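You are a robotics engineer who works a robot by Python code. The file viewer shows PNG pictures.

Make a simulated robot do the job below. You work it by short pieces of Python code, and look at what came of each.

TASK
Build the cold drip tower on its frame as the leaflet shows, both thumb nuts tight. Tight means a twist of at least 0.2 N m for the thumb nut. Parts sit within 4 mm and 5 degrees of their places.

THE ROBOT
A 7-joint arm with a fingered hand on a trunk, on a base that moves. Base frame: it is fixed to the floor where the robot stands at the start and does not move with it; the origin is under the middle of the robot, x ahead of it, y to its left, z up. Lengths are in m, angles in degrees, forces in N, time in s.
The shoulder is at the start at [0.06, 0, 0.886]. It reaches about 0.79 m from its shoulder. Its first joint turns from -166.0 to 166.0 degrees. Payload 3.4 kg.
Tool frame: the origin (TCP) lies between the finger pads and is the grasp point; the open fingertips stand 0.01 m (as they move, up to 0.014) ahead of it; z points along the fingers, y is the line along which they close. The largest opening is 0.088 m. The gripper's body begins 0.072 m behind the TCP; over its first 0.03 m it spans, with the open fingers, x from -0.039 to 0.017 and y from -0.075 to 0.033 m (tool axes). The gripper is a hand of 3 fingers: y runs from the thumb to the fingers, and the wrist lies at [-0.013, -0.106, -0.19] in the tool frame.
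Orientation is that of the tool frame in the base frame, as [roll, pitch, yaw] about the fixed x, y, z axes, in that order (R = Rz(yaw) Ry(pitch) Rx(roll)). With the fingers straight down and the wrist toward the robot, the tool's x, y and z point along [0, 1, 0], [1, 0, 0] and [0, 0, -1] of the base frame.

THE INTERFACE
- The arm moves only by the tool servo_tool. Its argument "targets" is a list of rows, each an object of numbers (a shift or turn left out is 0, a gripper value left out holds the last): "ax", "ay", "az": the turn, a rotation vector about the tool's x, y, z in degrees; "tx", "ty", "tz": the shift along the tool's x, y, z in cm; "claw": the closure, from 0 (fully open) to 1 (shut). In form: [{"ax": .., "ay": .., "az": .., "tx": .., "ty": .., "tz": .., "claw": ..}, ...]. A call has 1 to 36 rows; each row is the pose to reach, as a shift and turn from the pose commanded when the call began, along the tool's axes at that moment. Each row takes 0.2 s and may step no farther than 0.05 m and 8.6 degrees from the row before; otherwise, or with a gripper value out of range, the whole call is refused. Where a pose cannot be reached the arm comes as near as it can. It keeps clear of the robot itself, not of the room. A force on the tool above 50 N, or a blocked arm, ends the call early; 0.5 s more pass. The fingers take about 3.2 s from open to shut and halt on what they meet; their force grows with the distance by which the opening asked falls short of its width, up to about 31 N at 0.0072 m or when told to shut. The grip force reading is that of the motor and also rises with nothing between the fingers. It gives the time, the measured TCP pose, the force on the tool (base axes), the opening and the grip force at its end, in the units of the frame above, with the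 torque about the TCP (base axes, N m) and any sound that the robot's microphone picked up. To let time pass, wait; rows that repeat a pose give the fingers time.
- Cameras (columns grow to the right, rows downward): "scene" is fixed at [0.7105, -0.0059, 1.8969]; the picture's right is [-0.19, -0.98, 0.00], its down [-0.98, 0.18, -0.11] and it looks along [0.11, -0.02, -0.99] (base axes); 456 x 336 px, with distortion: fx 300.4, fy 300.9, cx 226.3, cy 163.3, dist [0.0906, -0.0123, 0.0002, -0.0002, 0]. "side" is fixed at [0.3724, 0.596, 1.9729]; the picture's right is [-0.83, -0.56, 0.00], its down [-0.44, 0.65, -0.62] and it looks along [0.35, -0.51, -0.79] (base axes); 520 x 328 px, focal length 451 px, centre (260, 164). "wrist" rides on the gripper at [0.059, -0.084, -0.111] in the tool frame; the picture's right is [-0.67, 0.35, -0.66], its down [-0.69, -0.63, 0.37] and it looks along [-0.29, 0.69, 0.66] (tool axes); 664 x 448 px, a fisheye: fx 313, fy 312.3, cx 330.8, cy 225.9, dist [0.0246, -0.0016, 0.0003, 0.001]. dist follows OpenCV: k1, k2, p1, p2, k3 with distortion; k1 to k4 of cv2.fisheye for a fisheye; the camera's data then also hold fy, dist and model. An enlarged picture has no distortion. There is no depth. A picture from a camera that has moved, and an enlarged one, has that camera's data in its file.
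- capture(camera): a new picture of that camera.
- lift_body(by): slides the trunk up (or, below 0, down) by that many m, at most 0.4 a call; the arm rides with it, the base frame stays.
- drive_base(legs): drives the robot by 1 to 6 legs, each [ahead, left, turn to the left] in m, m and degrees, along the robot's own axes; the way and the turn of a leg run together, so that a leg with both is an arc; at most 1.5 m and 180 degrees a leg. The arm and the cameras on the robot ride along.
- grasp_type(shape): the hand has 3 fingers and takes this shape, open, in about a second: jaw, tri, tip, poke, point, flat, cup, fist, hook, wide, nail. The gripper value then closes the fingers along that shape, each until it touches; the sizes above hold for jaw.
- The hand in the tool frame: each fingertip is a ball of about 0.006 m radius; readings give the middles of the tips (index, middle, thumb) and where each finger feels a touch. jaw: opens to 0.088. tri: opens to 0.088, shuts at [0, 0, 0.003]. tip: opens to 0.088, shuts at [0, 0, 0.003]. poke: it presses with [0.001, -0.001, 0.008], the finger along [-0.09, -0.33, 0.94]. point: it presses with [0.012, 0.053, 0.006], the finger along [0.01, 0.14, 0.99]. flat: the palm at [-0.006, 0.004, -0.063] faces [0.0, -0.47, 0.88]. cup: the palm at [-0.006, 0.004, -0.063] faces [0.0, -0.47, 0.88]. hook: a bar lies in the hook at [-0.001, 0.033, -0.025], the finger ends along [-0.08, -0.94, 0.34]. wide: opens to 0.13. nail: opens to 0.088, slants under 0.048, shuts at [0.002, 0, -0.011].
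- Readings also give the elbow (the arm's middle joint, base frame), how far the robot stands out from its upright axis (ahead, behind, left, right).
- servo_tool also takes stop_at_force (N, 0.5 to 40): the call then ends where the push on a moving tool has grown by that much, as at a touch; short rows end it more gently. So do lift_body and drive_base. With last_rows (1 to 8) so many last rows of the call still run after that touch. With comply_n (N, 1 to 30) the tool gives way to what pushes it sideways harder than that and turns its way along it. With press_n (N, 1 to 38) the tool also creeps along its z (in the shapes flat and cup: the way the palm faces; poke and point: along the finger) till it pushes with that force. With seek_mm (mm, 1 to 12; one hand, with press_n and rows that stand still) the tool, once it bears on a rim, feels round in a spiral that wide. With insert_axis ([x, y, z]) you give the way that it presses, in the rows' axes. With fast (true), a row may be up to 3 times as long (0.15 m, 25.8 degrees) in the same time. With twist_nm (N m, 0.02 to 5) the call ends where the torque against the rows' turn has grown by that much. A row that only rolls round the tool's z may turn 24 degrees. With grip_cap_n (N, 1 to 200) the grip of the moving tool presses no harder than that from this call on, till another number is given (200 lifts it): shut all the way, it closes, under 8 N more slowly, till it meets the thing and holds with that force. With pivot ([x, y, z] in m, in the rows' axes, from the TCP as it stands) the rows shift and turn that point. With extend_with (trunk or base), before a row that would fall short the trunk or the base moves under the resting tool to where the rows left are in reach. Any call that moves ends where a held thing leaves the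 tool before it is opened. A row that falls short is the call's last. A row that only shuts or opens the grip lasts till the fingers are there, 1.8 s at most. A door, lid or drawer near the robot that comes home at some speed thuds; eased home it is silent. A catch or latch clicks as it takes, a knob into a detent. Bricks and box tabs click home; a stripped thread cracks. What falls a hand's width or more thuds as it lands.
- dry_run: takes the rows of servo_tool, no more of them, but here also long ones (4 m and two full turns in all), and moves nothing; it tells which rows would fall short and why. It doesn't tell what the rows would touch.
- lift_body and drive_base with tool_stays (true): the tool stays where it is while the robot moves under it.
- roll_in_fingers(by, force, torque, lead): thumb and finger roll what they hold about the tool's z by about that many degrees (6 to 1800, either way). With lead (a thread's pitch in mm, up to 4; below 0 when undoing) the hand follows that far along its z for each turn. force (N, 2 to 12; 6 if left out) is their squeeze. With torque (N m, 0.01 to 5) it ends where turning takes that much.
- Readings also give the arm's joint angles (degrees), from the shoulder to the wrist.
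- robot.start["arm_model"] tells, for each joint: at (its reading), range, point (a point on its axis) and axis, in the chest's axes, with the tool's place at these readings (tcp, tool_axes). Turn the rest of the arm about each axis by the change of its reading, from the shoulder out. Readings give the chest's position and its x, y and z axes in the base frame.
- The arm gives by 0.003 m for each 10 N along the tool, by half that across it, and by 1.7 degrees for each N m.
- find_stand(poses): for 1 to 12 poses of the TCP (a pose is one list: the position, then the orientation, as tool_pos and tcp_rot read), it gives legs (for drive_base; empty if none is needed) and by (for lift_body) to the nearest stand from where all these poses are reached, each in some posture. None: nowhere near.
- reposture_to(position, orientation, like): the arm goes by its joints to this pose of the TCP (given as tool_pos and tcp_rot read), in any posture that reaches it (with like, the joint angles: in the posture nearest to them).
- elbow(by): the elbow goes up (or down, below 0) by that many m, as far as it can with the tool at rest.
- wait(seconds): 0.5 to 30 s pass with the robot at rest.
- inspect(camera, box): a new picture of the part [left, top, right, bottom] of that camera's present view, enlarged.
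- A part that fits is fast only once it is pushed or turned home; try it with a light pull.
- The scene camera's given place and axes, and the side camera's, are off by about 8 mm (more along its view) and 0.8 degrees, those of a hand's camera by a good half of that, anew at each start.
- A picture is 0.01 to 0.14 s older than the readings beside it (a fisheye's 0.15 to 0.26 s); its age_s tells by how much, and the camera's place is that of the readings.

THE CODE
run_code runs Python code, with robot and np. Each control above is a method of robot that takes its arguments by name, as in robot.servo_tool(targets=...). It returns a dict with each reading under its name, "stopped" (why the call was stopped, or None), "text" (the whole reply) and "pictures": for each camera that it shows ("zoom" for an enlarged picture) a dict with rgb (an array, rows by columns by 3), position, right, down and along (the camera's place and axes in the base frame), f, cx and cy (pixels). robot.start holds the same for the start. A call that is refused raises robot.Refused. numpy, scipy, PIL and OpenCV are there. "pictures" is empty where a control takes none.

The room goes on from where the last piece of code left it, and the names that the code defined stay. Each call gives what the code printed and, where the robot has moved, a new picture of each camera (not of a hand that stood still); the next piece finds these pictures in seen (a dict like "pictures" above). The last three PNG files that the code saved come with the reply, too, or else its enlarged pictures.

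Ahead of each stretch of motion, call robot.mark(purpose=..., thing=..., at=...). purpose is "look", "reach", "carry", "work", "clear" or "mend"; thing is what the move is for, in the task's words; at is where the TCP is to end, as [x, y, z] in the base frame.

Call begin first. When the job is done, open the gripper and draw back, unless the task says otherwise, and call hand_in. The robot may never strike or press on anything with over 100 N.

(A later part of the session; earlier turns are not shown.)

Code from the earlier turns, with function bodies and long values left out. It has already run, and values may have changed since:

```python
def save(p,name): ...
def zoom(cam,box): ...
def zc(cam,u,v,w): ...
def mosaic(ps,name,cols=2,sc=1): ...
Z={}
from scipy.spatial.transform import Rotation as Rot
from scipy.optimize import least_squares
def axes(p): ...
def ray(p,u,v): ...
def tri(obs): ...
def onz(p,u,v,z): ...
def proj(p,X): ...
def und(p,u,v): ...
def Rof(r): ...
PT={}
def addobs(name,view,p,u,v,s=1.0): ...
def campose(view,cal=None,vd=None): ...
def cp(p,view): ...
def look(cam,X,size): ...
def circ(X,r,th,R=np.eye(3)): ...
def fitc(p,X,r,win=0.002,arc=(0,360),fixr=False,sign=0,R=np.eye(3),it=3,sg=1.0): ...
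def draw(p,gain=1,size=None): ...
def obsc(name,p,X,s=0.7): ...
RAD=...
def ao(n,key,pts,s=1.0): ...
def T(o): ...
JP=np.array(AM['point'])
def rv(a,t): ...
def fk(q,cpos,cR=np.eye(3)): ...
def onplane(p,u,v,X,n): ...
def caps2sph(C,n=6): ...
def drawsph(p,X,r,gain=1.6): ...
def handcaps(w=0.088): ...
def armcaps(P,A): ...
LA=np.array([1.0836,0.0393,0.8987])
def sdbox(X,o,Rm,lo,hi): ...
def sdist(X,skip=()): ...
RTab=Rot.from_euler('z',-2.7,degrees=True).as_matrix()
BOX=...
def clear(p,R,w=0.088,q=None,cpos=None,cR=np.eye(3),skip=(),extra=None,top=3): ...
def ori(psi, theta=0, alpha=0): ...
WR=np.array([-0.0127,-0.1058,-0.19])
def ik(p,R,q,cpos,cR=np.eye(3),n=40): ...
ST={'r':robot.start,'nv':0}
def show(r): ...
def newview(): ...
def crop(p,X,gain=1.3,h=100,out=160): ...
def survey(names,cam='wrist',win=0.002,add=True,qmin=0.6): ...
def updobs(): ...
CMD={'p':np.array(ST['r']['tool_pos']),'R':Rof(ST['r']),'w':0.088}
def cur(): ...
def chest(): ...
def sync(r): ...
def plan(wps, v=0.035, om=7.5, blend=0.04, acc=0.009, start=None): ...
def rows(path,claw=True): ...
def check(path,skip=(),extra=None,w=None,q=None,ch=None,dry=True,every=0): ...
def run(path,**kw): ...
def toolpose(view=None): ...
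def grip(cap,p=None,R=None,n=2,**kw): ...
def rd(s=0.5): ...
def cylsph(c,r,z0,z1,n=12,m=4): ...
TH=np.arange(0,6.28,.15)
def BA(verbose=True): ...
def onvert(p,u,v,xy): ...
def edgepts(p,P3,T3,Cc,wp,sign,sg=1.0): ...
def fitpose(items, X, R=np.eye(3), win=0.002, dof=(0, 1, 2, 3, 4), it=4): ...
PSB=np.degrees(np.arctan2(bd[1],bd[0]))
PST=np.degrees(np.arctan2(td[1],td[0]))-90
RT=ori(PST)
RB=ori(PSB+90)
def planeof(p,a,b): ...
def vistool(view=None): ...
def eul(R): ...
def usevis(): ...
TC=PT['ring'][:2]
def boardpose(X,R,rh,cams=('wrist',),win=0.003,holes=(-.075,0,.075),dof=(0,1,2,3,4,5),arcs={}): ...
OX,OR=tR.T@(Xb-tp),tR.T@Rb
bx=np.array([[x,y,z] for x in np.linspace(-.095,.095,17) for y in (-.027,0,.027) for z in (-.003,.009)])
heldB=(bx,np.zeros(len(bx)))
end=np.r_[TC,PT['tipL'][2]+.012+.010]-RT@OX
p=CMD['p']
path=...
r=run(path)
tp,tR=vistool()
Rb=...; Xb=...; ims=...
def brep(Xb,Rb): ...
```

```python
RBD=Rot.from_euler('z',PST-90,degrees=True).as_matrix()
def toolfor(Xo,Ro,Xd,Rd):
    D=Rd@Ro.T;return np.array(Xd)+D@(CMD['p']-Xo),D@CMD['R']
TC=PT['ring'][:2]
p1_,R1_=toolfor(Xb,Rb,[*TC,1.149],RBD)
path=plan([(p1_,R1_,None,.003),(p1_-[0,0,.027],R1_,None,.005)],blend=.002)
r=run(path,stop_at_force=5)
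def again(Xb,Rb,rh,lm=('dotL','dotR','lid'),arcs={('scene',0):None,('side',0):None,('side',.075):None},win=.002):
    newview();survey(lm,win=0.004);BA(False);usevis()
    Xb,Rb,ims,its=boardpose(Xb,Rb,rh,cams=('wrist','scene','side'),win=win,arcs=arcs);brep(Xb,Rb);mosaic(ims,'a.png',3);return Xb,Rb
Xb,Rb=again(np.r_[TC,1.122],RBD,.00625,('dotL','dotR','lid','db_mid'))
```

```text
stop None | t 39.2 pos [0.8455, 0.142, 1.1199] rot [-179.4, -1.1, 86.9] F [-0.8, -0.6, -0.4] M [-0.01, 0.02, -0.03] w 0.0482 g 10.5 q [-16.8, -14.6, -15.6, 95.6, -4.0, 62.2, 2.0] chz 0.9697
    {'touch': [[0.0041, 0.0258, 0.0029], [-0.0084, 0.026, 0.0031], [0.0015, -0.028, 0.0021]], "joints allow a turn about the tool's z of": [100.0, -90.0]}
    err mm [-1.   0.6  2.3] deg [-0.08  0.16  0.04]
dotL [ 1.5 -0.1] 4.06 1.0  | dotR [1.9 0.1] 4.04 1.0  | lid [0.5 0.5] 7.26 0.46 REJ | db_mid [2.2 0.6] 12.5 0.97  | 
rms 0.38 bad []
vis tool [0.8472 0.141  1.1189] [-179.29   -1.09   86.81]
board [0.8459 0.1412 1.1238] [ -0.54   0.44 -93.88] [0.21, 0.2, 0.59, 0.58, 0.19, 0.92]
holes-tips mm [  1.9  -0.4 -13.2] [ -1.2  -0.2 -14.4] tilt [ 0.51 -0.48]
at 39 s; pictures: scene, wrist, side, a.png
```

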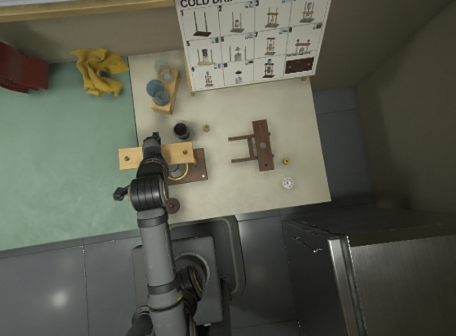

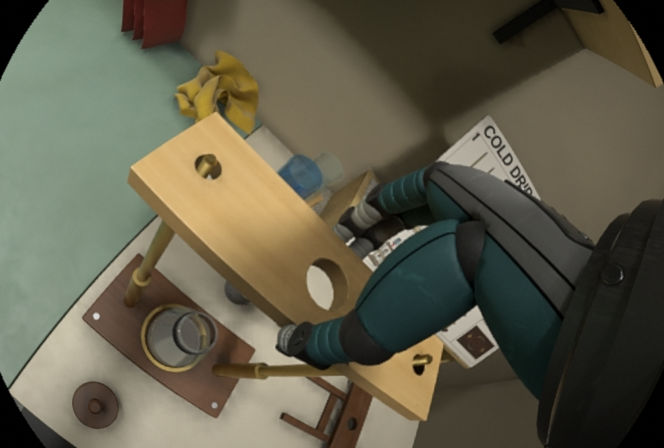

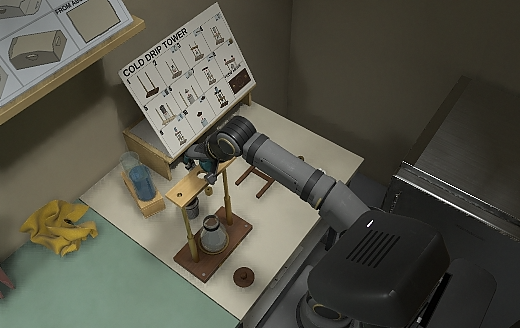

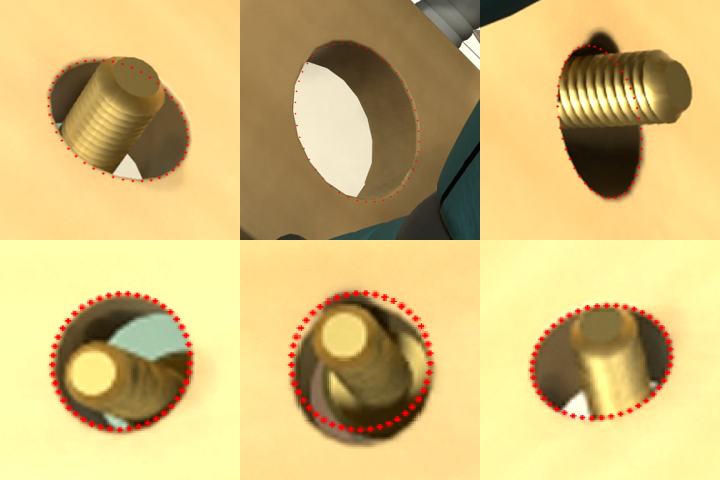

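```python
RAD['tipL']=RAD['tipR']=0.002
ims=survey(['tipL','tipR'],win=0.001,qmin=0.4)+survey(['tipL','tipR'],'scene',win=0.0007);mosaic(ims,'b.png',4)
BA(['tipL','tipR']);usevis()
Xb,Rb,ims,its=boardpose(Xb,Rb,.00625,cams=('wrist','scene','side'),win=.002,arcs={('scene',0):None,('side',0):None,('side',.075):None});brep(Xb,Rb);mosaic(ims,'a.png',3)
```

```text
tipL [0.2 0.1] 2.89 0.46 REJ | tipR [-0.3  0.4] 2.65 0.28 REJ | 
tipL [0.2 0.2] 2.08 0.94  | tipR [0.2 0.1] 2.0 1.0  | 
rms 0.38 bad []
wrist [0.7 0.2 1.9] [ 0.15 -0.31  0.02] view [-0.05 -0.11 -0.59 -0.18 -0.04 -0.  ]
tipL [0.8491 0.2164 1.1316] [0.5 0.4 0.7]
tipR [0.842  0.0666 1.1316] [0.4 0.3 0.7]
vis tool [0.8472 0.141  1.1189] [-179.29   -1.09   86.81]
board [0.846  0.1412 1.1238] [ -0.63   0.43 -93.93] [0.49, 0.29, 0.58, 0.24, 0.28, 0.71]
holes-tips mm [  2.   -0.3 -13.2] [ -1.2  -0.1 -14.4] tilt [ 0.6  -0.47]
at 39 s; pictures: b.png, a.png
```

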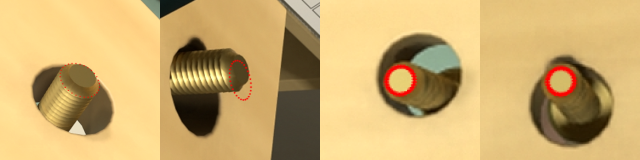

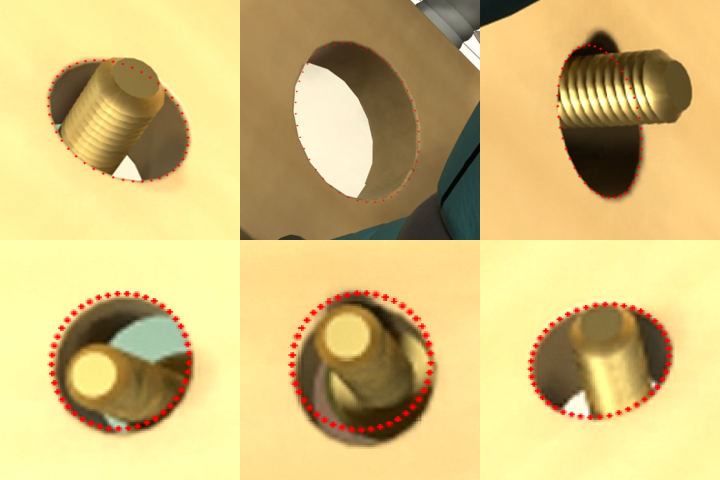

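```python
Rb2=Rot.from_euler('xyz',[-0.4,0.35,-94.25],degrees=True).as_matrix()
TC=PT['ring'][:2]
p1_,R1_=toolfor(np.r_[TC+[-.0002,-.0003],1.1238],Rb2,[*TC,1.122],RBD)
path=[(p1_,R1_,0)]+plan([(p1_-[0,0,.024],R1_,None,.003)],start=(p1_,R1_,0))
r=run(path,stop_at_force=6)
Xb,Rb=again(np.r_[TC,r['tool_pos'][2]+.0045],RBD,.00625,('dotL','dotR','ring','db_mid'))
```

```text
stop None | t 41.6 pos [0.8465, 0.143, 1.0921] rot [-180.0, -1.2, 88.2] F [1.1, 0.5, -0.7] M [0.0, 0.05, -0.06] w 0.0491 g 10.3 q [-16.7, -16.4, -15.7, 102.4, -3.7, 56.6, 0.7] chz 0.9697
    {'touch': [[0.0052, 0.0268, 0.0037], [-0.0092, 0.0263, 0.0034], [-0.0008, -0.0272, 0.0033]], "joints allow a turn about the tool's z of": [110.0, -100.0]}
    err mm [-0.9  1.7 -1. ] deg [ 0.45 -0.33 -0.12]
dotL [0.2 0.2] 4.06 1.0  | dotR [0.2 0.3] 4.04 1.0  | ring [0.1 0.4] 44.85 0.9  | db_mid [0.1 0.6] 12.48 0.97  | 
rms 0.38 bad []
vis tool [0.8464 0.1424 1.0926] [-179.92   -1.03   88.2 ]
board [0.8458 0.1422 1.097 ] [  0.04   1.39 -92.27] [0.42, 0.57, 0.43, 0.43, 0.26, 0.23]
holes-tips mm [ -0.3   0.9 -38.7] [  0.9   0.8 -42.4] tilt [-0.1  -1.38]
at 42 s; pictures: scene, wrist, side, a.png
```

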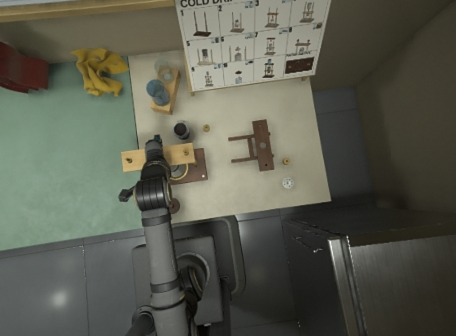

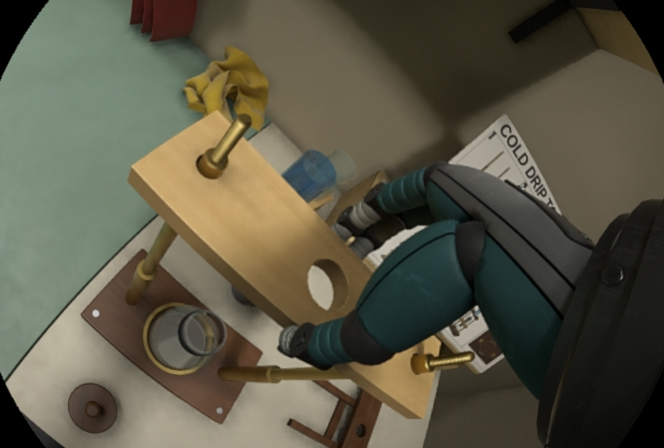

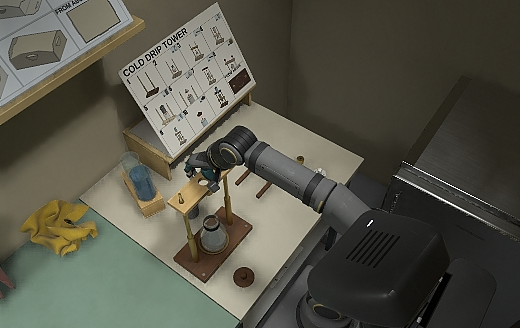

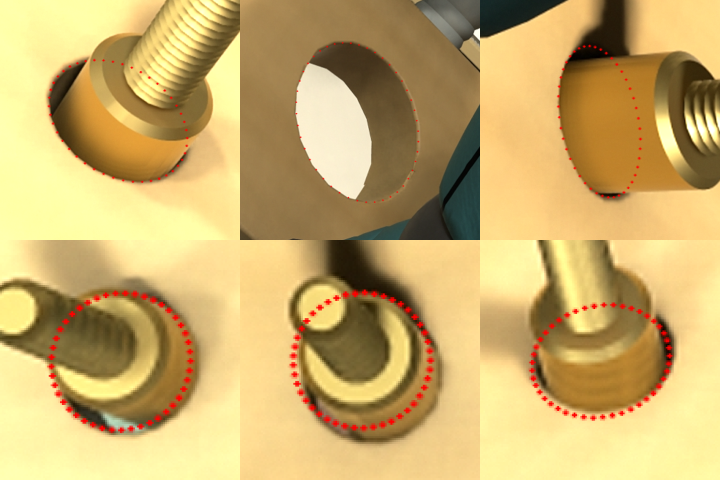

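```python
R1_=Rot.from_euler('x',-0.9,degrees=True).as_matrix()@CMD['R'];p1_=CMD['p']+[0,-.0004,0]
path=plan([(p1_-[0,0,.012],R1_,None,.005),([*p1_[:2],.950],R1_,None,.0065),([*p1_[:2],.939],R1_,None,.002)],blend=.001,acc=.004)
check(path,w=.05,dry=False)
r=run(path,stop_at_force=7)
Xb,Rb=again(np.r_[TC,r['tool_pos'][2]+.0045],RBD,.00625,('dotL','dotR','blue','db_mid'))
```

```text
rows 30 ikerr 0.0 qend [-16. -13. -17. 128.  -5.  28.   1.] [(14.2, 'car2', 't1', 29), (38.7, 'postR', 'palm2', 9), (49.7, 'postL', 'palm1', 6), (57.9, 'postR2', 'm1', 28), (59.5, 'postL2', 'i1', 28)]
stop stopped in row 30: the force on the tool changed by as much as was asked; the commanded pose now lies on the row's line, as far along as the tool got | t 49.6 pos [0.846, 0.1431, 0.9439] rot [-179.8, 0.1, 88.4] F [-1.8, 0.6, 2.7] M [-0.02, -0.03, -0.04] w 0.0484 g 9.7 q [-15.2, -13.5, -15.9, 127.6, -4.9, 28.7, 1.0] chz 0.9696
    {'touch': [[0.005, 0.0263, 0.0026], [-0.0103, 0.0253, 0.0017], [-0.0002, -0.0277, 0.0024]], "joints allow a turn about the tool's z of": [170.0, -160.0], 'stopped in row 30': "the force on the tool changed by as much as was asked; the commanded pose now lies on the row's line, as far along as the tool got"}
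    err mm [-0.4  1.1  4.9] deg [-0.22  0.16  0.2 ]
dotL [ 1.6 -0.7] 4.06 1.0  | dotR [ 1.6 -1.1] 4.06 1.0  | blue [ 3.4 -1. ] 29.74 0.87  | db_mid [ 1.9 -3. ] 12.54 0.96  | 
rms 0.37 bad []
vis tool [0.8463 0.1423 0.9425] [-179.93    0.11   88.27]
board [0.845  0.1421 0.9479] [  0.14   0.04 -92.69] [0.47, 0.53, 0.49, 0.33, 0.31, 0.59]
holes-tips mm [  -0.7    0.7 -189.7] [  -0.5    0.6 -189.8] tilt [-0.14 -0.03]
at 50 s; pictures: scene, wrist, side, a.png
```

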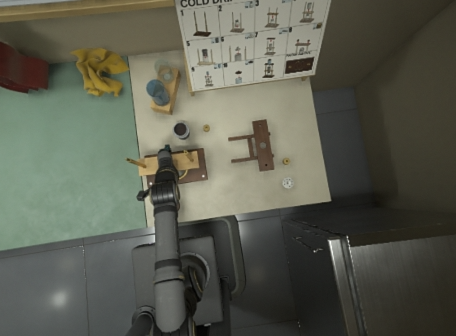

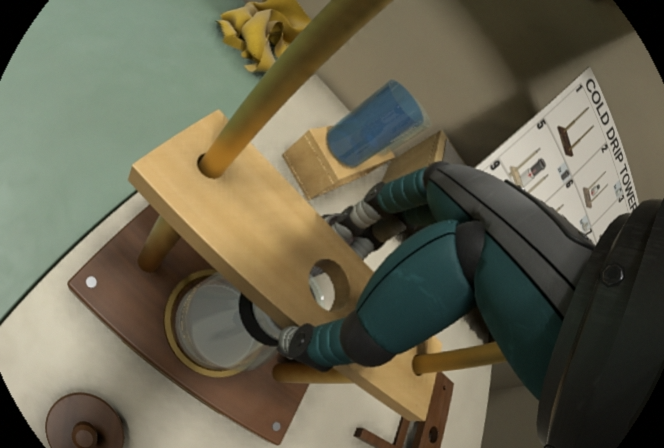

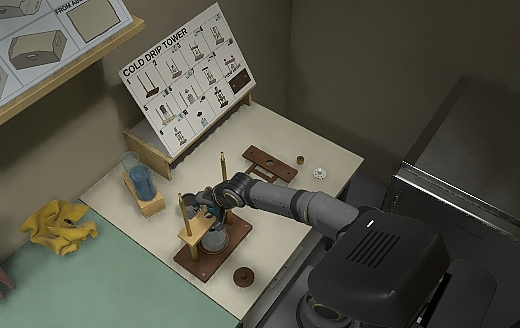

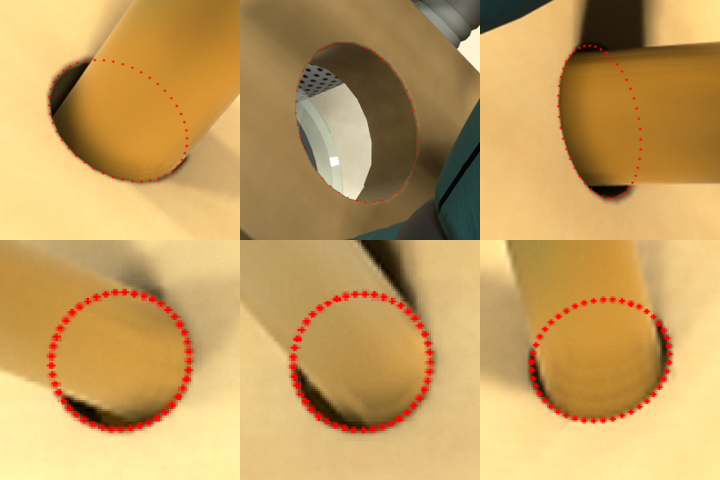

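```python
SH1=Xb.copy();updobs()
BOX['shelf1']=(SH1,RTab,np.array([-.027,-.095,-.012]),np.array([.027,.095,0]))
Sr=cp(Z['s_rack'],'scene');Dr=cp(Z['d_rack'],'side');Wa=cp(Z['w_all'],'w0')
LA[:]=tri([(Sr,1281-912,193),(Dr,377,391-328),(Wa,1037/2,413/2)])[0];print(LA,PT['tube'],PT['blue'],PT['filt'])
cpos,cR=chest();ch=(cpos+[0,0,.135],cR);sho=ch[0]+cR@JP[1];print(sho)
st=(CMD['p']+[0,0,.135],CMD['R'],.07)
out=[]
for al in [0,3,6,9]:
  for psi in range(-70,-29,5):
    for th in range(-40,-14,5):
        R=ori(psi,th,al);p=PT['tube']-[0,0,0.007+0.035*np.tan(np.radians(al))+0.006*abs(np.sin(np.radians(th)))]-R@[-.001,0,.003];w=p+R@WR
        d=np.linalg.norm(w-sho)
        if d>0.564: continue
        q=ST['r']['joint angles']
        for pp,RR in [([.85,.14,1.14],RT),([.95,.14,1.13],ori(psi*.3,th*.3)),([1.05,.13,1.1],ori(psi*.7,th*.7)),(p+[-.03,0,.13],R),(p+[0,0,.05],R),(p,R)]: q,e=ik(np.array(pp),RR,q,*ch)
        c=clear(p,R,.072,q,*ch,skip=('tube',),top=4);out.append((al,psi,th,round(d,3),q.round(0),c))
for o in sorted(out,key=lambda o:-min(o[5][0][0],min([c[0] for c in o[5] if 'post' in c[1]]+[99])/2.5))[:14]: print(*o)
```

```text
[1.081  0.0392 0.9009] [1.1733 0.11   0.9256] [1.0958 0.1422 0.9459] [1.1733 0.11   0.8408]
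[0.47   0.1575 1.1049]
0 -45 -30 0.556 [ -6.  71. -22.  44.  24.  22.  41.] [(5.4, 'blue', 't2'), (14.3, 'leaf', 'palm2'), (15.2, 'postL', 'fore2'), (31.2, 'postR', 'fore1')]
0 -40 -30 0.558 [ -4.  71. -20.  42.  31.  23.  29.] [(5.3, 'blue', 't2'), (13.6, 'leaf', 'palm2'), (19.6, 'postR', 'fore1'), (26.0, 'postL', 'fore2')]
3 -40 -25 0.559 [ -6.  72. -22.  41.  22.  23.  37.] [(4.9, 'blue', 't2'), (12.8, 'postL', 'fore2'), (19.8, 'leaf', 'palm2'), (33.2, 'postR', 'fore1')]
0 -45 -35 0.548 [ -5.  68. -18.  49.  34.  16.  31.] [(4.6, 'blue', 't2'), (10.2, 'leaf', 'palm2'), (21.8, 'postR', 'fore1'), (24.8, 'postL', 'fore2')]
3 -35 -25 0.56 [ -4.  72. -20.  40.  28.  24.  25.] [(4.4, 'blue', 't2'), (19.4, 'leaf', 'palm2'), (21.9, 'postR', 'fore1'), (23.5, 'postL', 'fore2')]
3 -40 -30 0.551 [ -5.  69. -19.  47.  31.  18.  27.] [(4.3, 'blue', 't2'), (15.0, 'leaf', 'palm2'), (23.0, 'postL', 'fore2'), (23.1, 'postR', 'fore1')]
3 -35 -30 0.554 [ -2.  70. -16.  45.  38.  20.  14.] [(4.1, 'blue', 't2'), (10.6, 'postR', 'fore1'), (13.8, 'leaf', 'palm2'), (34.8, 'postL', 'fore2')]
3 -30 -25 0.563 [ -1.  73. -18.  37.  35.  26.  13.] [(4.1, 'blue', 't2'), (10.6, 'postR', 'fore1'), (17.0, 'leaf', 'palm2'), (33.5, 'postL', 'fore2')]
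0 -50 -35 0.546 [ -8.  69. -23.  50.  26.  16.  46.] [(4.0, 'blue', 't2'), (11.2, 'postL', 'fore2'), (12.0, 'leaf', 'palm2'), (28.9, 'stand', 'm2')]
6 -35 -20 0.56 [ -7.  72. -22.  40.  19.  23.  32.] [(4.1, 'blue', 't2'), (9.6, 'postL', 'fore2'), (26.0, 'leaf', 'palm2'), (36.3, 'postR', 'fore1')]
3 -45 -30 0.55 [ -8.  70. -23.  48.  24.  17.  42.] [(3.8, 'blue', 't2'), (10.1, 'postL', 'fore2'), (16.3, 'leaf', 'palm2'), (32.6, 'stand', 'm2')]
6 -35 -25 0.553 [ -5.  70. -19.  46.  29.  18.  23.] [(3.8, 'blue', 't2'), (20.6, 'leaf', 'palm2'), (20.7, 'postL', 'fore2'), (25.4, 'postR', 'fore1')]
6 -30 -20 0.561 [ -4.  72. -19.  40.  26.  23.  20.] [(3.7, 'blue', 't2'), (20.5, 'postL', 'fore2'), (25.0, 'leaf', 'palm2'), (25.1, 'postR', 'fore2')]
3 -40 -35 0.545 [ -1.  68. -12.  51.  42.  13.  13.] [(3.8, 'blue', 't2'), (9.1, 'postR', 'fore1'), (10.5, 'leaf', 'palm2'), (33.0, 'stand', 'm2')]
at 50 s; pictures: none, as the robot has not moved
```

```python
def opento(w,n=1):
    r=robot.servo_tool(targets=[{'claw':float(1-w/0.088)}]*n);ST['r']=r;CMD['w']=w;show(r);return r
def lift(by,**kw):
    r=robot.lift_body(by=by,**kw);ST['r']=r;show(r)
    if not kw.get('tool_stays'): CMD['p']=CMD['p']+[0,0,by]
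    p,R=cur();CMD['p']=(CMD['p']+p)/2 if np.linalg.norm(p-CMD['p'])<.004 else p
    return r
robot.mark(purpose='clear',thing='light shelf',at=[0.846,0.142,1.078])
r=opento(.068);r=lift(.135)
newview();PT['sh1']=SH1.copy();RAD['sh1']=.0125
ims=survey(['dotL','dotR','blue','sh1','db_mid','lid'],win=.003)+survey(['sh1'],'side');BA(['sh1','blue','tube']);usevis()
RG=ori(-42,-30);gT=PT['tube']-[0,0,.0095]-RG@[-.001,0,.003];wT=gT+RG@WR;print(gT,wT)
def bywrist(w,R): return np.array(w)-R@WR
Ra,Rb_=ori(-10,-5),ori(-32,-22)
path=plan([(bywrist([.83,.135,1.27],Ra),Ra,.07),(bywrist([.97,.13,1.24],Rb_),Rb_,.072),(gT+[0,0,.075],RG,.072,.022)],blend=.05,v=.03)
q=check(path,every=3)
check(plan([(gT,RG,None,.01)],start=path[-1]),q=q,dry=False,skip=('tube',))
```

```text
stop None | t 50.9 pos [0.8455, 0.1428, 0.9435] rot [-179.8, 0.1, 88.4] F [0.4, 0.6, 0.0] M [0.0, -0.02, 0.01] w 0.068 g 0.0 q [-15.2, -13.6, -16.0, 127.8, -4.9, 28.7, 0.9] chz 0.9697
    {'mean force': [-0.21, -0.21, 0.67], "joints allow a turn about the tool's z of": [170.0, -160.0]}
stop None | t 52.9 pos [0.8463, 0.1429, 1.0766] rot [-179.8, 0.1, 88.4] F [-0.3, 0.0, -0.6] M [-0.02, -0.01, -0.01] w 0.0682 g 0.0 q [-15.1, -13.6, -15.9, 127.9, -4.9, 28.5, 0.9] chz 1.1047
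dotL [0.5 0.7] 4.1 1.0  | dotR [ 0.1 -1.1] 4.08 1.0  | blue [ 4.7 -0.8] 29.92 0.91  | sh1 [ 1.  -0.4] 12.74 0.87  | db_mid [ 0.5 -3.5] 12.63 0.97  | lid [-0.4  0.4] 6.07 1.0  | 
sh1 [0.2 0.1] 12.49 0.97  | 
rms 0.38 bad []
wrist [0.7 0.2 1.8] [ 0.17 -0.31  0.04] view [-0.84  1.01  2.27  0.01 -0.15 -0.02]
blue [1.096  0.1424 0.9462] [0.6 0.5 0.7]
tube [1.1736 0.1102 0.9258] [0.7 0.6 1.2]
sh1 [0.8457 0.1419 0.947 ] [0.8 0.7 1.8]
vis tool [0.846 0.142 1.074] [-179.8     0.11   88.33]
[1.1731 0.1097 0.9194] [1.0236 0.1017 1.0776]
    0 [0.85  0.142 1.074] [-15. -12. -16. 127.  -4.  28.   1.]
    3 [0.915 0.144 1.079] [-16.   1. -18. 113.   2.  29.   3.]
    6 [1.004 0.145 1.077] [-14.  19. -18.  94.  12.  29.  11.]
    9 [1.09  0.142 1.065] [-12.  37. -19.  71.  18.  32.  23.]
    12 [1.141 0.125 1.028] [ -8.  52. -20.  56.  22.  31.  31.]
    15 [1.171 0.111 0.997] [ -5.  63. -21.  43.  24.  30.  36.]
rows 17 ikerr 0.0 qend [ -5.  63. -21.  42.  24.  31.  37.] [(13.1, 'leaf', 'palm2', 16), (42.2, 'blue', 't1', 16), (44.5, 'postR', 'fore1', 16), (48.5, 'postL', 'cam', 3), (56.8, 'tube', 'm1', 16)]
dry: every row is in reach
rows 9 ikerr 0.0 qend [ -4.  70. -18.  43.  25.  22.  35.] [(5.6, 'blue', 't2', 7), (12.3, 'leaf', 'palm2', 1), (23.0, 'postR', 'fore1', 8), (24.0, 'postL', 'fore2', 8), (33.6, 'stand', 'm2', 8)]
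at 53 s; pictures: scene, wrist, side, 315_zoom.png, 316_zoom.png, 317_zoom.png
```

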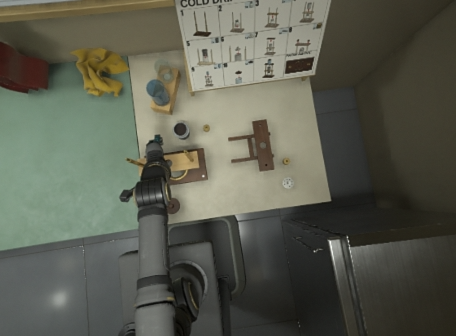

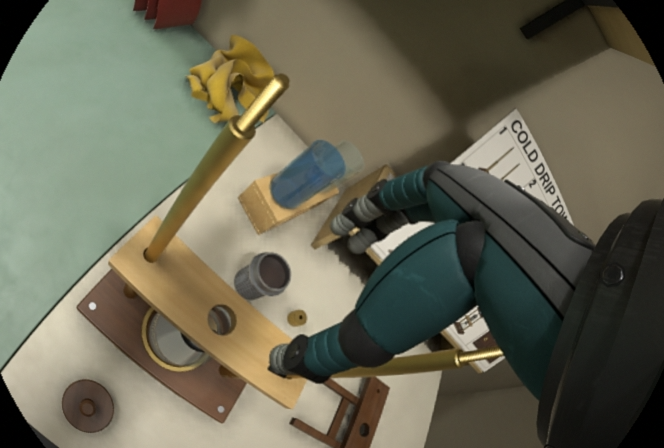

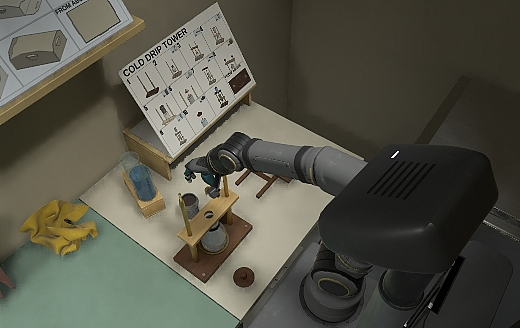

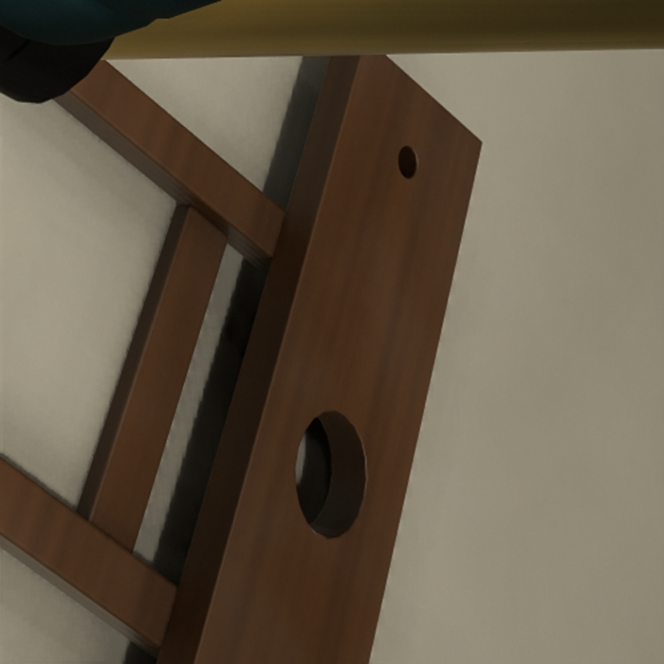

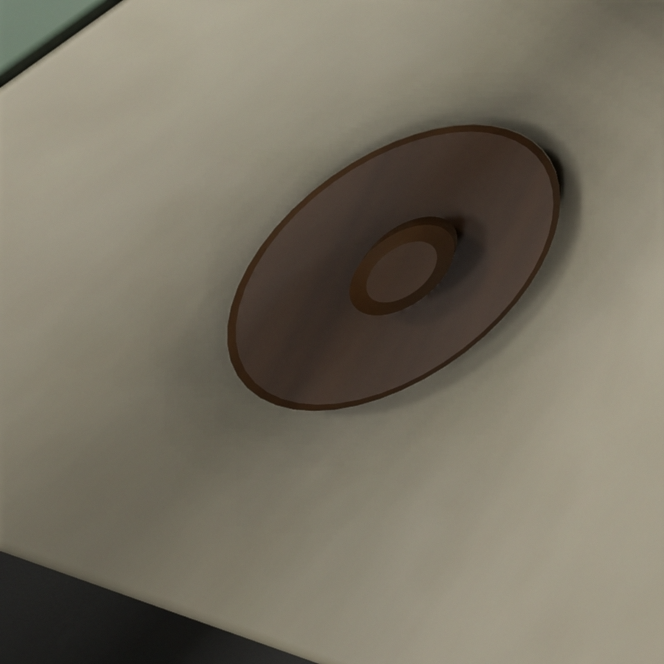

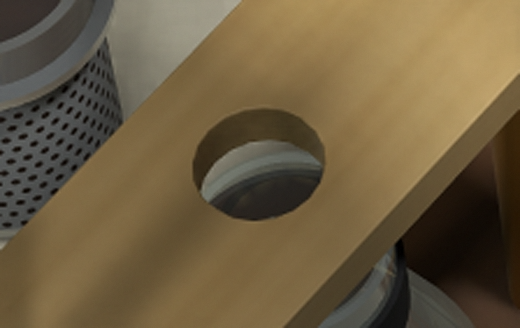

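```python
robot.mark(purpose='reach',thing='glass tube',at=[float(x) for x in gT])
path=plan([(bywrist([.83,.135,1.27],Ra),Ra,.07),(bywrist([.97,.13,1.24],Rb_),Rb_,.072),(gT+[-.002,.004,.065],RG,.072,.02)],blend=.05,v=.03)
r=run(path)
newview();ims=survey(['blue','filt'],win=.003)
p1=look('wrist',PT['tube']-[.02,0,.02],.2);p1['ov']=[circ(PT['tube'],.0288,TH),circ(PT['blue'],.0295,TH)]
p2=look('scene',[.98,.11,1.08],.5);p3=look('side',[1.0,.11,1.03],.6)
_,_,P,A=fk(r['joint angles'],*chest());X2,r2=caps2sph(armcaps(P,A),3)
mosaic([draw(p1,1.6)],'a.png',1);mosaic([drawsph(p2,X2,r2,1.2),drawsph(p3,X2,r2,1.3)],'b.png',2,1.5)
```

```text
stop None | t 57.0 pos [1.1722, 0.1153, 0.9879] rot [-179.7, -29.9, 47.9] F [-0.6, -0.7, -0.6] M [0.0, -0.02, 0.0] w 0.072 g 0.0 q [-5.0, 63.0, -19.3, 44.0, 21.9, 29.3, 38.2] chz 1.1049
    {"joints allow a turn about the tool's z of": [10.0, -60.0]}
    err mm [1.1 1.6 3.5] deg [0.1  0.26 0.05]
blue out
filt [-0.3 -0.6] 12.26 0.19 REJ |
at 57 s; pictures: scene, wrist, side, a.png, b.png
```

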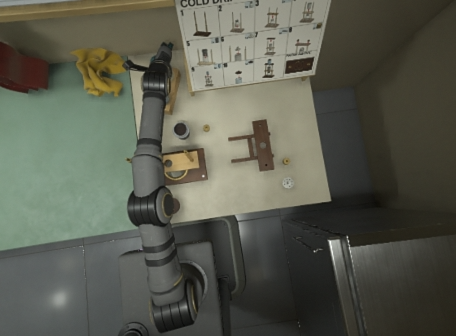

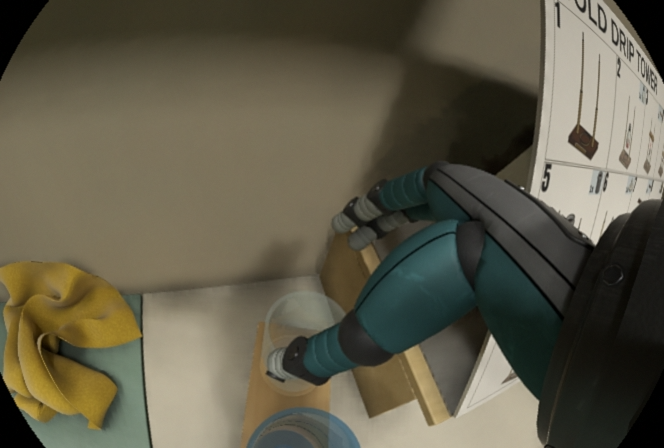

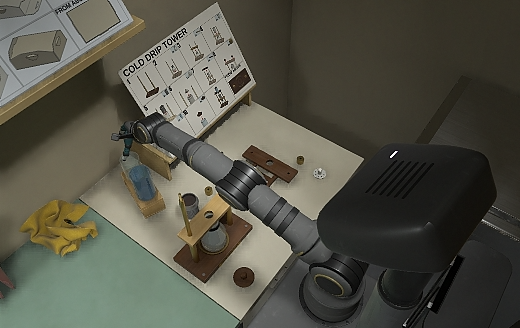

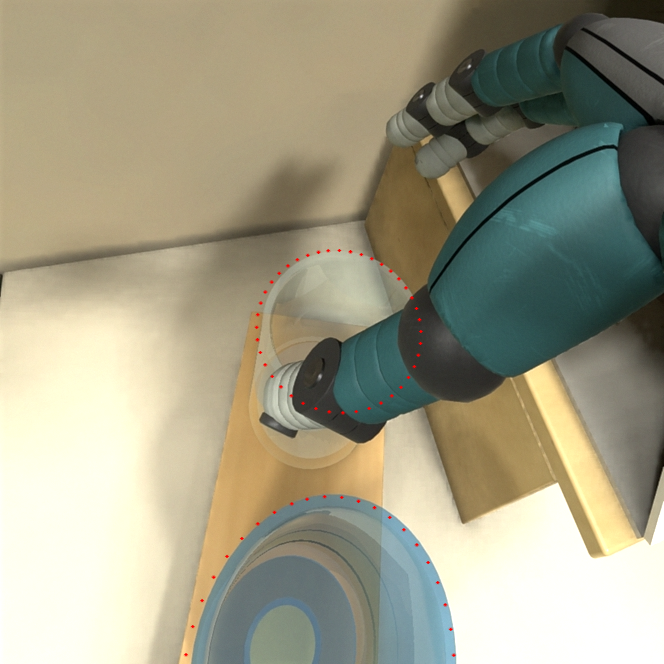

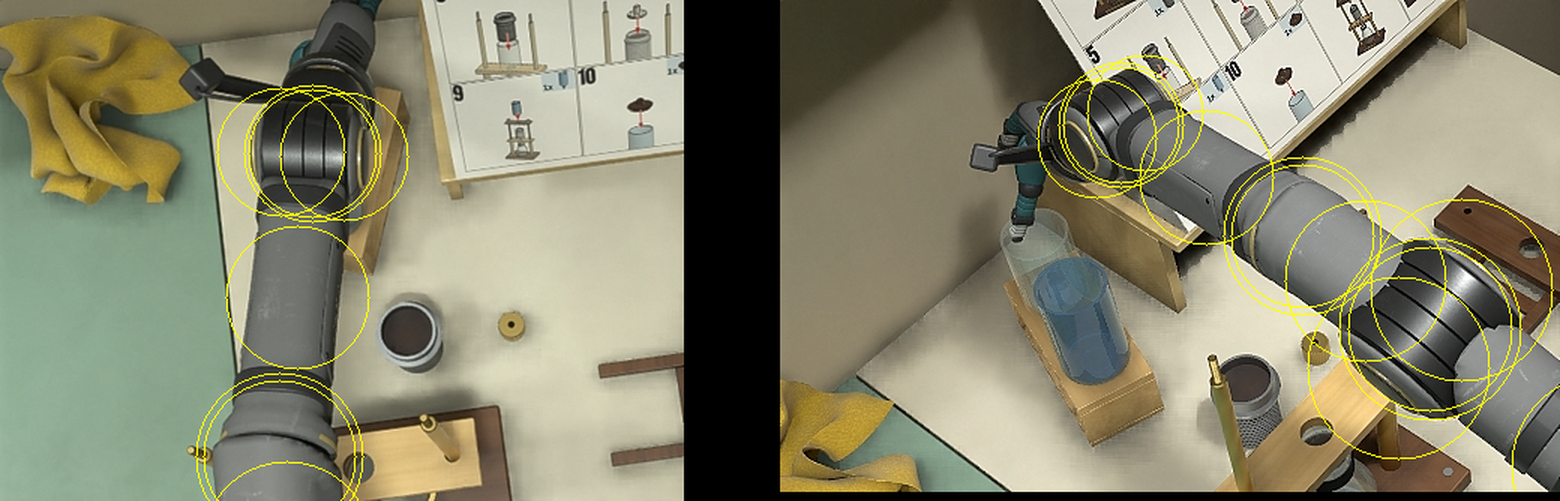

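```python
p1=look('wrist',PT['tube'],.09);X,rr,q=fitc(p1,PT['tube'],.0288,.0022,arc=[(-70,95)],sign=-1,fixr=True);print(X-PT['tube'],rr,q)
if q>.5: obsc('tube',p1,X,2)
p2=look('wrist',PT['blue']+[.02,0,0],.09);X,rr,q=fitc(p2,PT['blue'],.0296,.0022,arc=[(-90,50)],sign=1,fixr=True);print(X-PT['blue'],rr,q)
if q>.5: obsc('blue',p2,X,2)
BA(['tube','blue']);usevis()
mosaic([draw(p1,1.4),draw(p2,1.4)],'b.png',2,.7)
gT=PT['tube']-[0,0,.0095]-RG@[-.001,-.0004,.003]
path=plan([(gT+[0,0,.035],RG,None,.012),(gT,RG,None,.007)]);check(path,skip=('tube',),dry=False)
```

```text
[-0.0008 -0.0014  0.    ] 0.0288 0.69
[-0.    -0.001  0.   ] 0.0296 0.8
rms 0.38 bad []
wrist [0.5 0.2 1.8] [ 0.14 -0.3   0.07] view [-0.4  -0.12 -0.3   0.03 -0.14  0.03]
blue [1.0961 0.1422 0.9459] [0.5 0.4 0.7]
tube [1.1733 0.1099 0.9259] [0.6 0.5 1.1]
vis tool [1.1714 0.1139 0.9864] [-179.77  -30.01   47.79]
rows 10 ikerr 0.0 qend [ -4.  70. -17.  44.  23.  22.  36.] [(5.8, 'blue', 't2', 8), (11.8, 'leaf', 'palm2', 5), (21.5, 'postR', 'fore1', 9), (26.6, 'postL', 'fore2', 9), (33.2, 'stand', 'm2', 9)]
at 57 s; pictures: b.png
```

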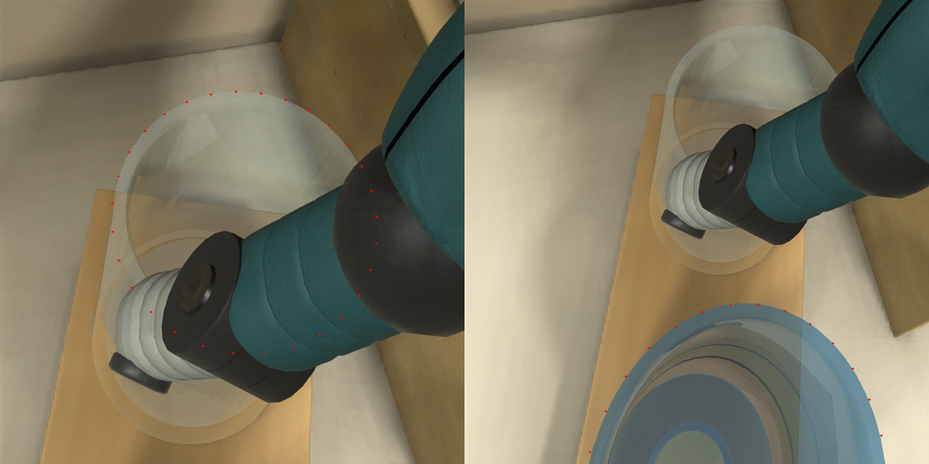

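```python
r=run(path,stop_at_force=5);print(r['fingertips'])
newview()
p1=look('wrist',PT['tube']-[0,0,.01],.11);X,rr,q=fitc(p1,PT['tube'],.0288,.0022,arc=[(-40,100)],sign=-1,fixr=True);print(X-PT['tube'],rr,q)
tp,tR=vistool();print('rim in tool',tR.T@(X-tp),'wanted',RG.T@(PT['tube']-gT),'diff base',(X-tp)-(PT['tube']-gT))
p2=look('side',PT['tube']+[-.02,0,.01],.2)
mosaic([draw(p1,1.4),draw(p2,1.5,800)],'b.png',2)
```

```text
stop None | t 60.2 pos [1.1729, 0.1103, 0.9186] rot [-179.7, -29.9, 47.9] F [0.0, -0.2, 0.4] M [-0.01, -0.01, 0.0] w 0.072 g 0.2 q [-3.4, 70.4, -16.9, 42.9, 22.8, 22.7, 36.5] chz 1.1049
    {"joints allow a turn about the tool's z of": [10.0, -50.0]}
    err mm [-0.3  1.1 -0.9] deg [0.1  0.26 0.05]
[[0.005, 0.0424, 0.0027], [-0.0101, 0.0422, 0.0033], [0.0002, -0.0424, 0.0024]]
[-0.0028  0.0013  0.    ] 0.0288 0.77
rim in tool [ 0.0037 -0.0033 -0.0064] wanted [ 0.0037 -0.0004 -0.0052] diff base [-0.0025  0.0015  0.001 ]
at 60 s; pictures: scene, wrist, side, b.png
```

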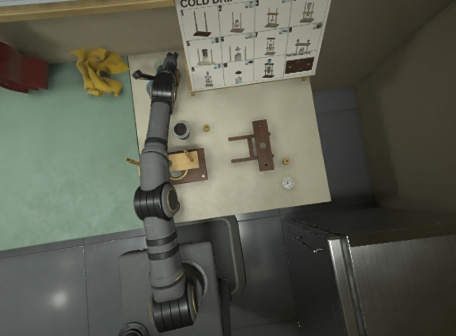

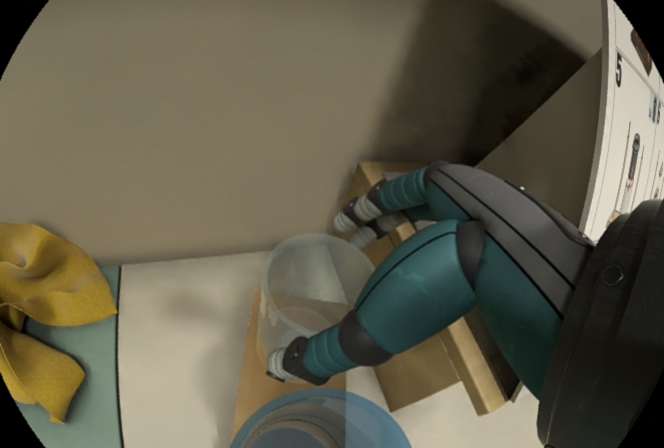

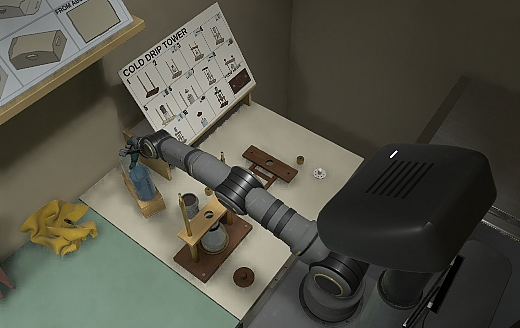

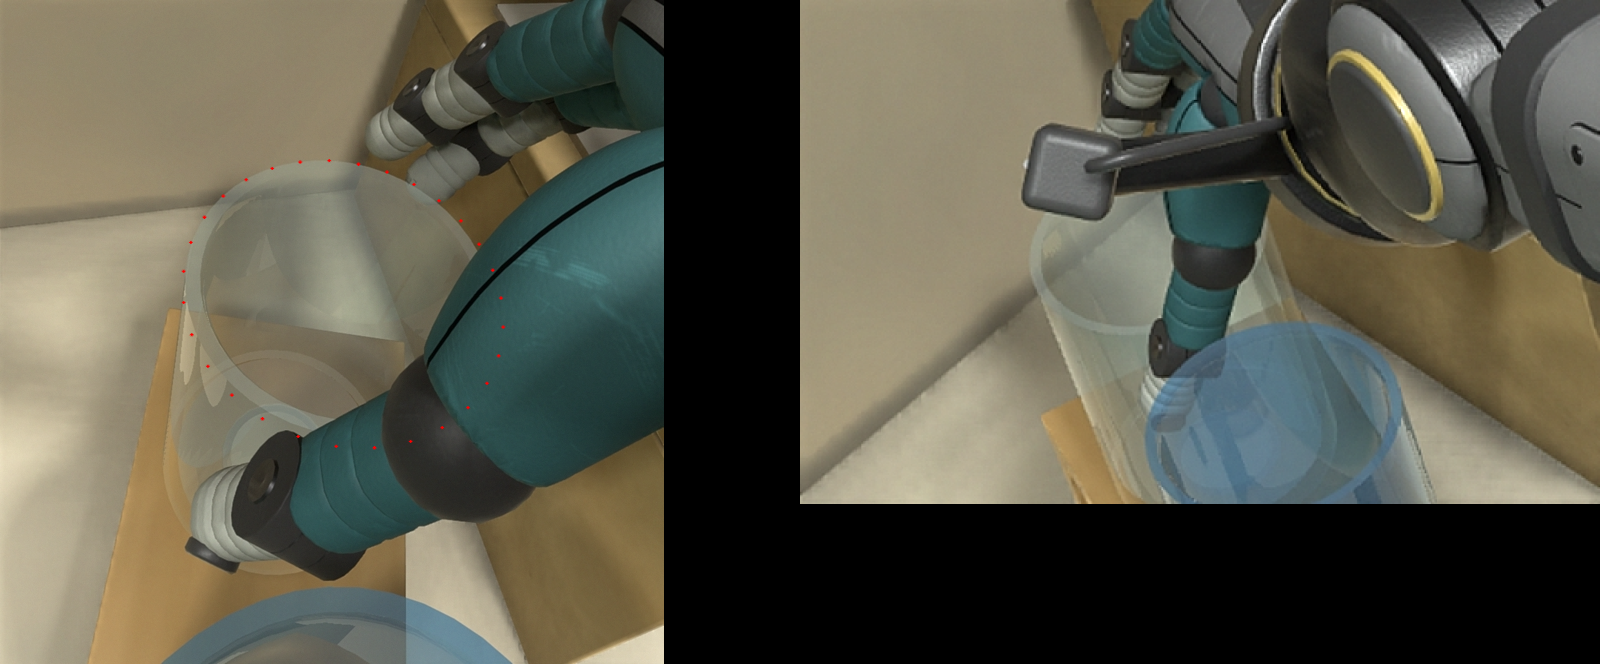

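```python
def fit_manual(p,pts,X,r,R=np.eye(3),free=(0,1,2)):
    th=np.radians(np.arange(0,360,.25));pts=np.array(pts,float);free=list(free)
    def ap(x):
        y=np.zeros(4);y[free]=x;return np.array(X)+y[:3],r+y[3]
    def f(x):
        X2,r2=ap(x);uv=proj(p,circ(X2,r2,th,R));c=uv.mean(0);d=np.linalg.norm(uv[None]-pts[:,None],axis=2);j=d.argmin(1);t=uv[(j+1)%len(th)]-uv[j];t/=np.linalg.norm(t,axis=1)[:,None];e=pts-uv[j];return e[:,0]*t[:,1]-e[:,1]*t[:,0]
    so=least_squares(f,np.zeros(len(free)),x_scale=1e-3,diff_step=None);return (*ap(so.x),np.abs(so.fun).max().round(1))
print(fit_manual(p1,[(318,160),(240,185),(185,280),(215,365),(290,428),(420,190),(478,250)],PT['tube'],.0288,free=(0,1,3)))
X,R,qs=fitpose([(p1,0,.0285,[(-70,40)],-1),(p1,0,.0285,[(110,150)],-1),(p1,0,.0255,[(-60,150)],1)],PT['tube'],dof=(0,1,2),win=.0015);print(X-PT['tube'],qs)
print('diff base',(X-tp)-(PT['tube']-gT))
mosaic([draw(p1,1.4)],'b.png',1)
```

```text
(array([1.1709, 0.1113, 0.9259]), np.float64(0.02811347355106724), np.float64(1.9))
[ 0.0027 -0.0015 -0.0065] [0.93, 0.3, 0.17]
diff base [ 0.003  -0.0013 -0.0056]
at 60 s; pictures: b.png
```

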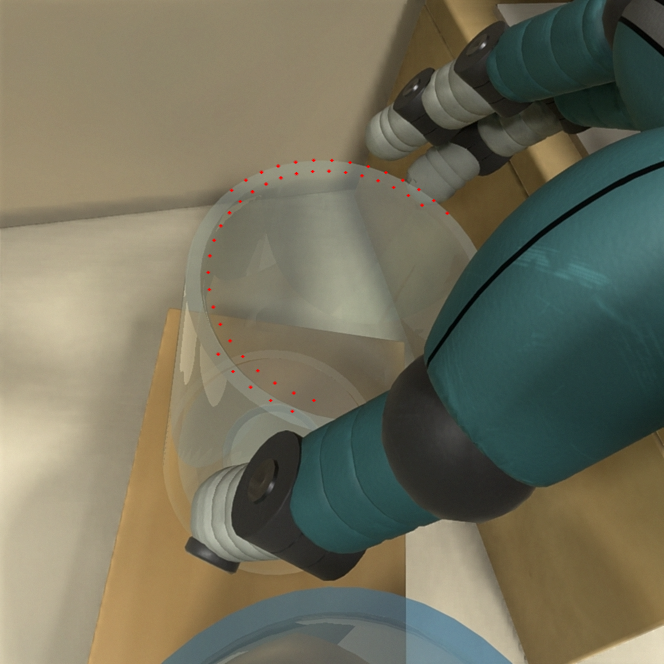

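```python
p=CMD['p']+[-.001,.0005,-.0015]
r=run([(p,RG,0.066),(p,RG,0.0)],grip_cap_n=9);print(r['fingertips'])
newview()
p1=look('wrist',PT['tube']-[0,0,.01],.11);p2=look('side',PT['tube']+[-.02,0,-.02],.2)
mosaic([draw(p1,1.4),draw(p2,1.5,800)],'b.png',2)
```

```text
stop None | t 62.3 pos [1.1731, 0.1098, 0.9179] rot [179.8, -30.1, 48.1] F [-0.1, 0.0, -0.4] M [0.0, 0.0, 0.01] w 0.0505 g 9.5 q [-3.5, 70.3, -16.8, 43.4, 22.8, 21.6, 36.4] chz 1.1049
    {'touch': [[0.0038, 0.0249, 0.004], [-0.0089, 0.0267, 0.0033], [-0.0009, -0.0303, 0.0013]], "joints allow a turn about the tool's z of": [10.0, -60.0]}
    err mm [ 1.1 -0.4  0.4] deg [-0.04 -0.2  -0.  ]
[[0.005, 0.0289, 0.0035], [-0.0095, 0.0294, 0.003], [0.0, -0.0344, 0.0033]]
at 62 s; pictures: scene, wrist, side, b.png
```

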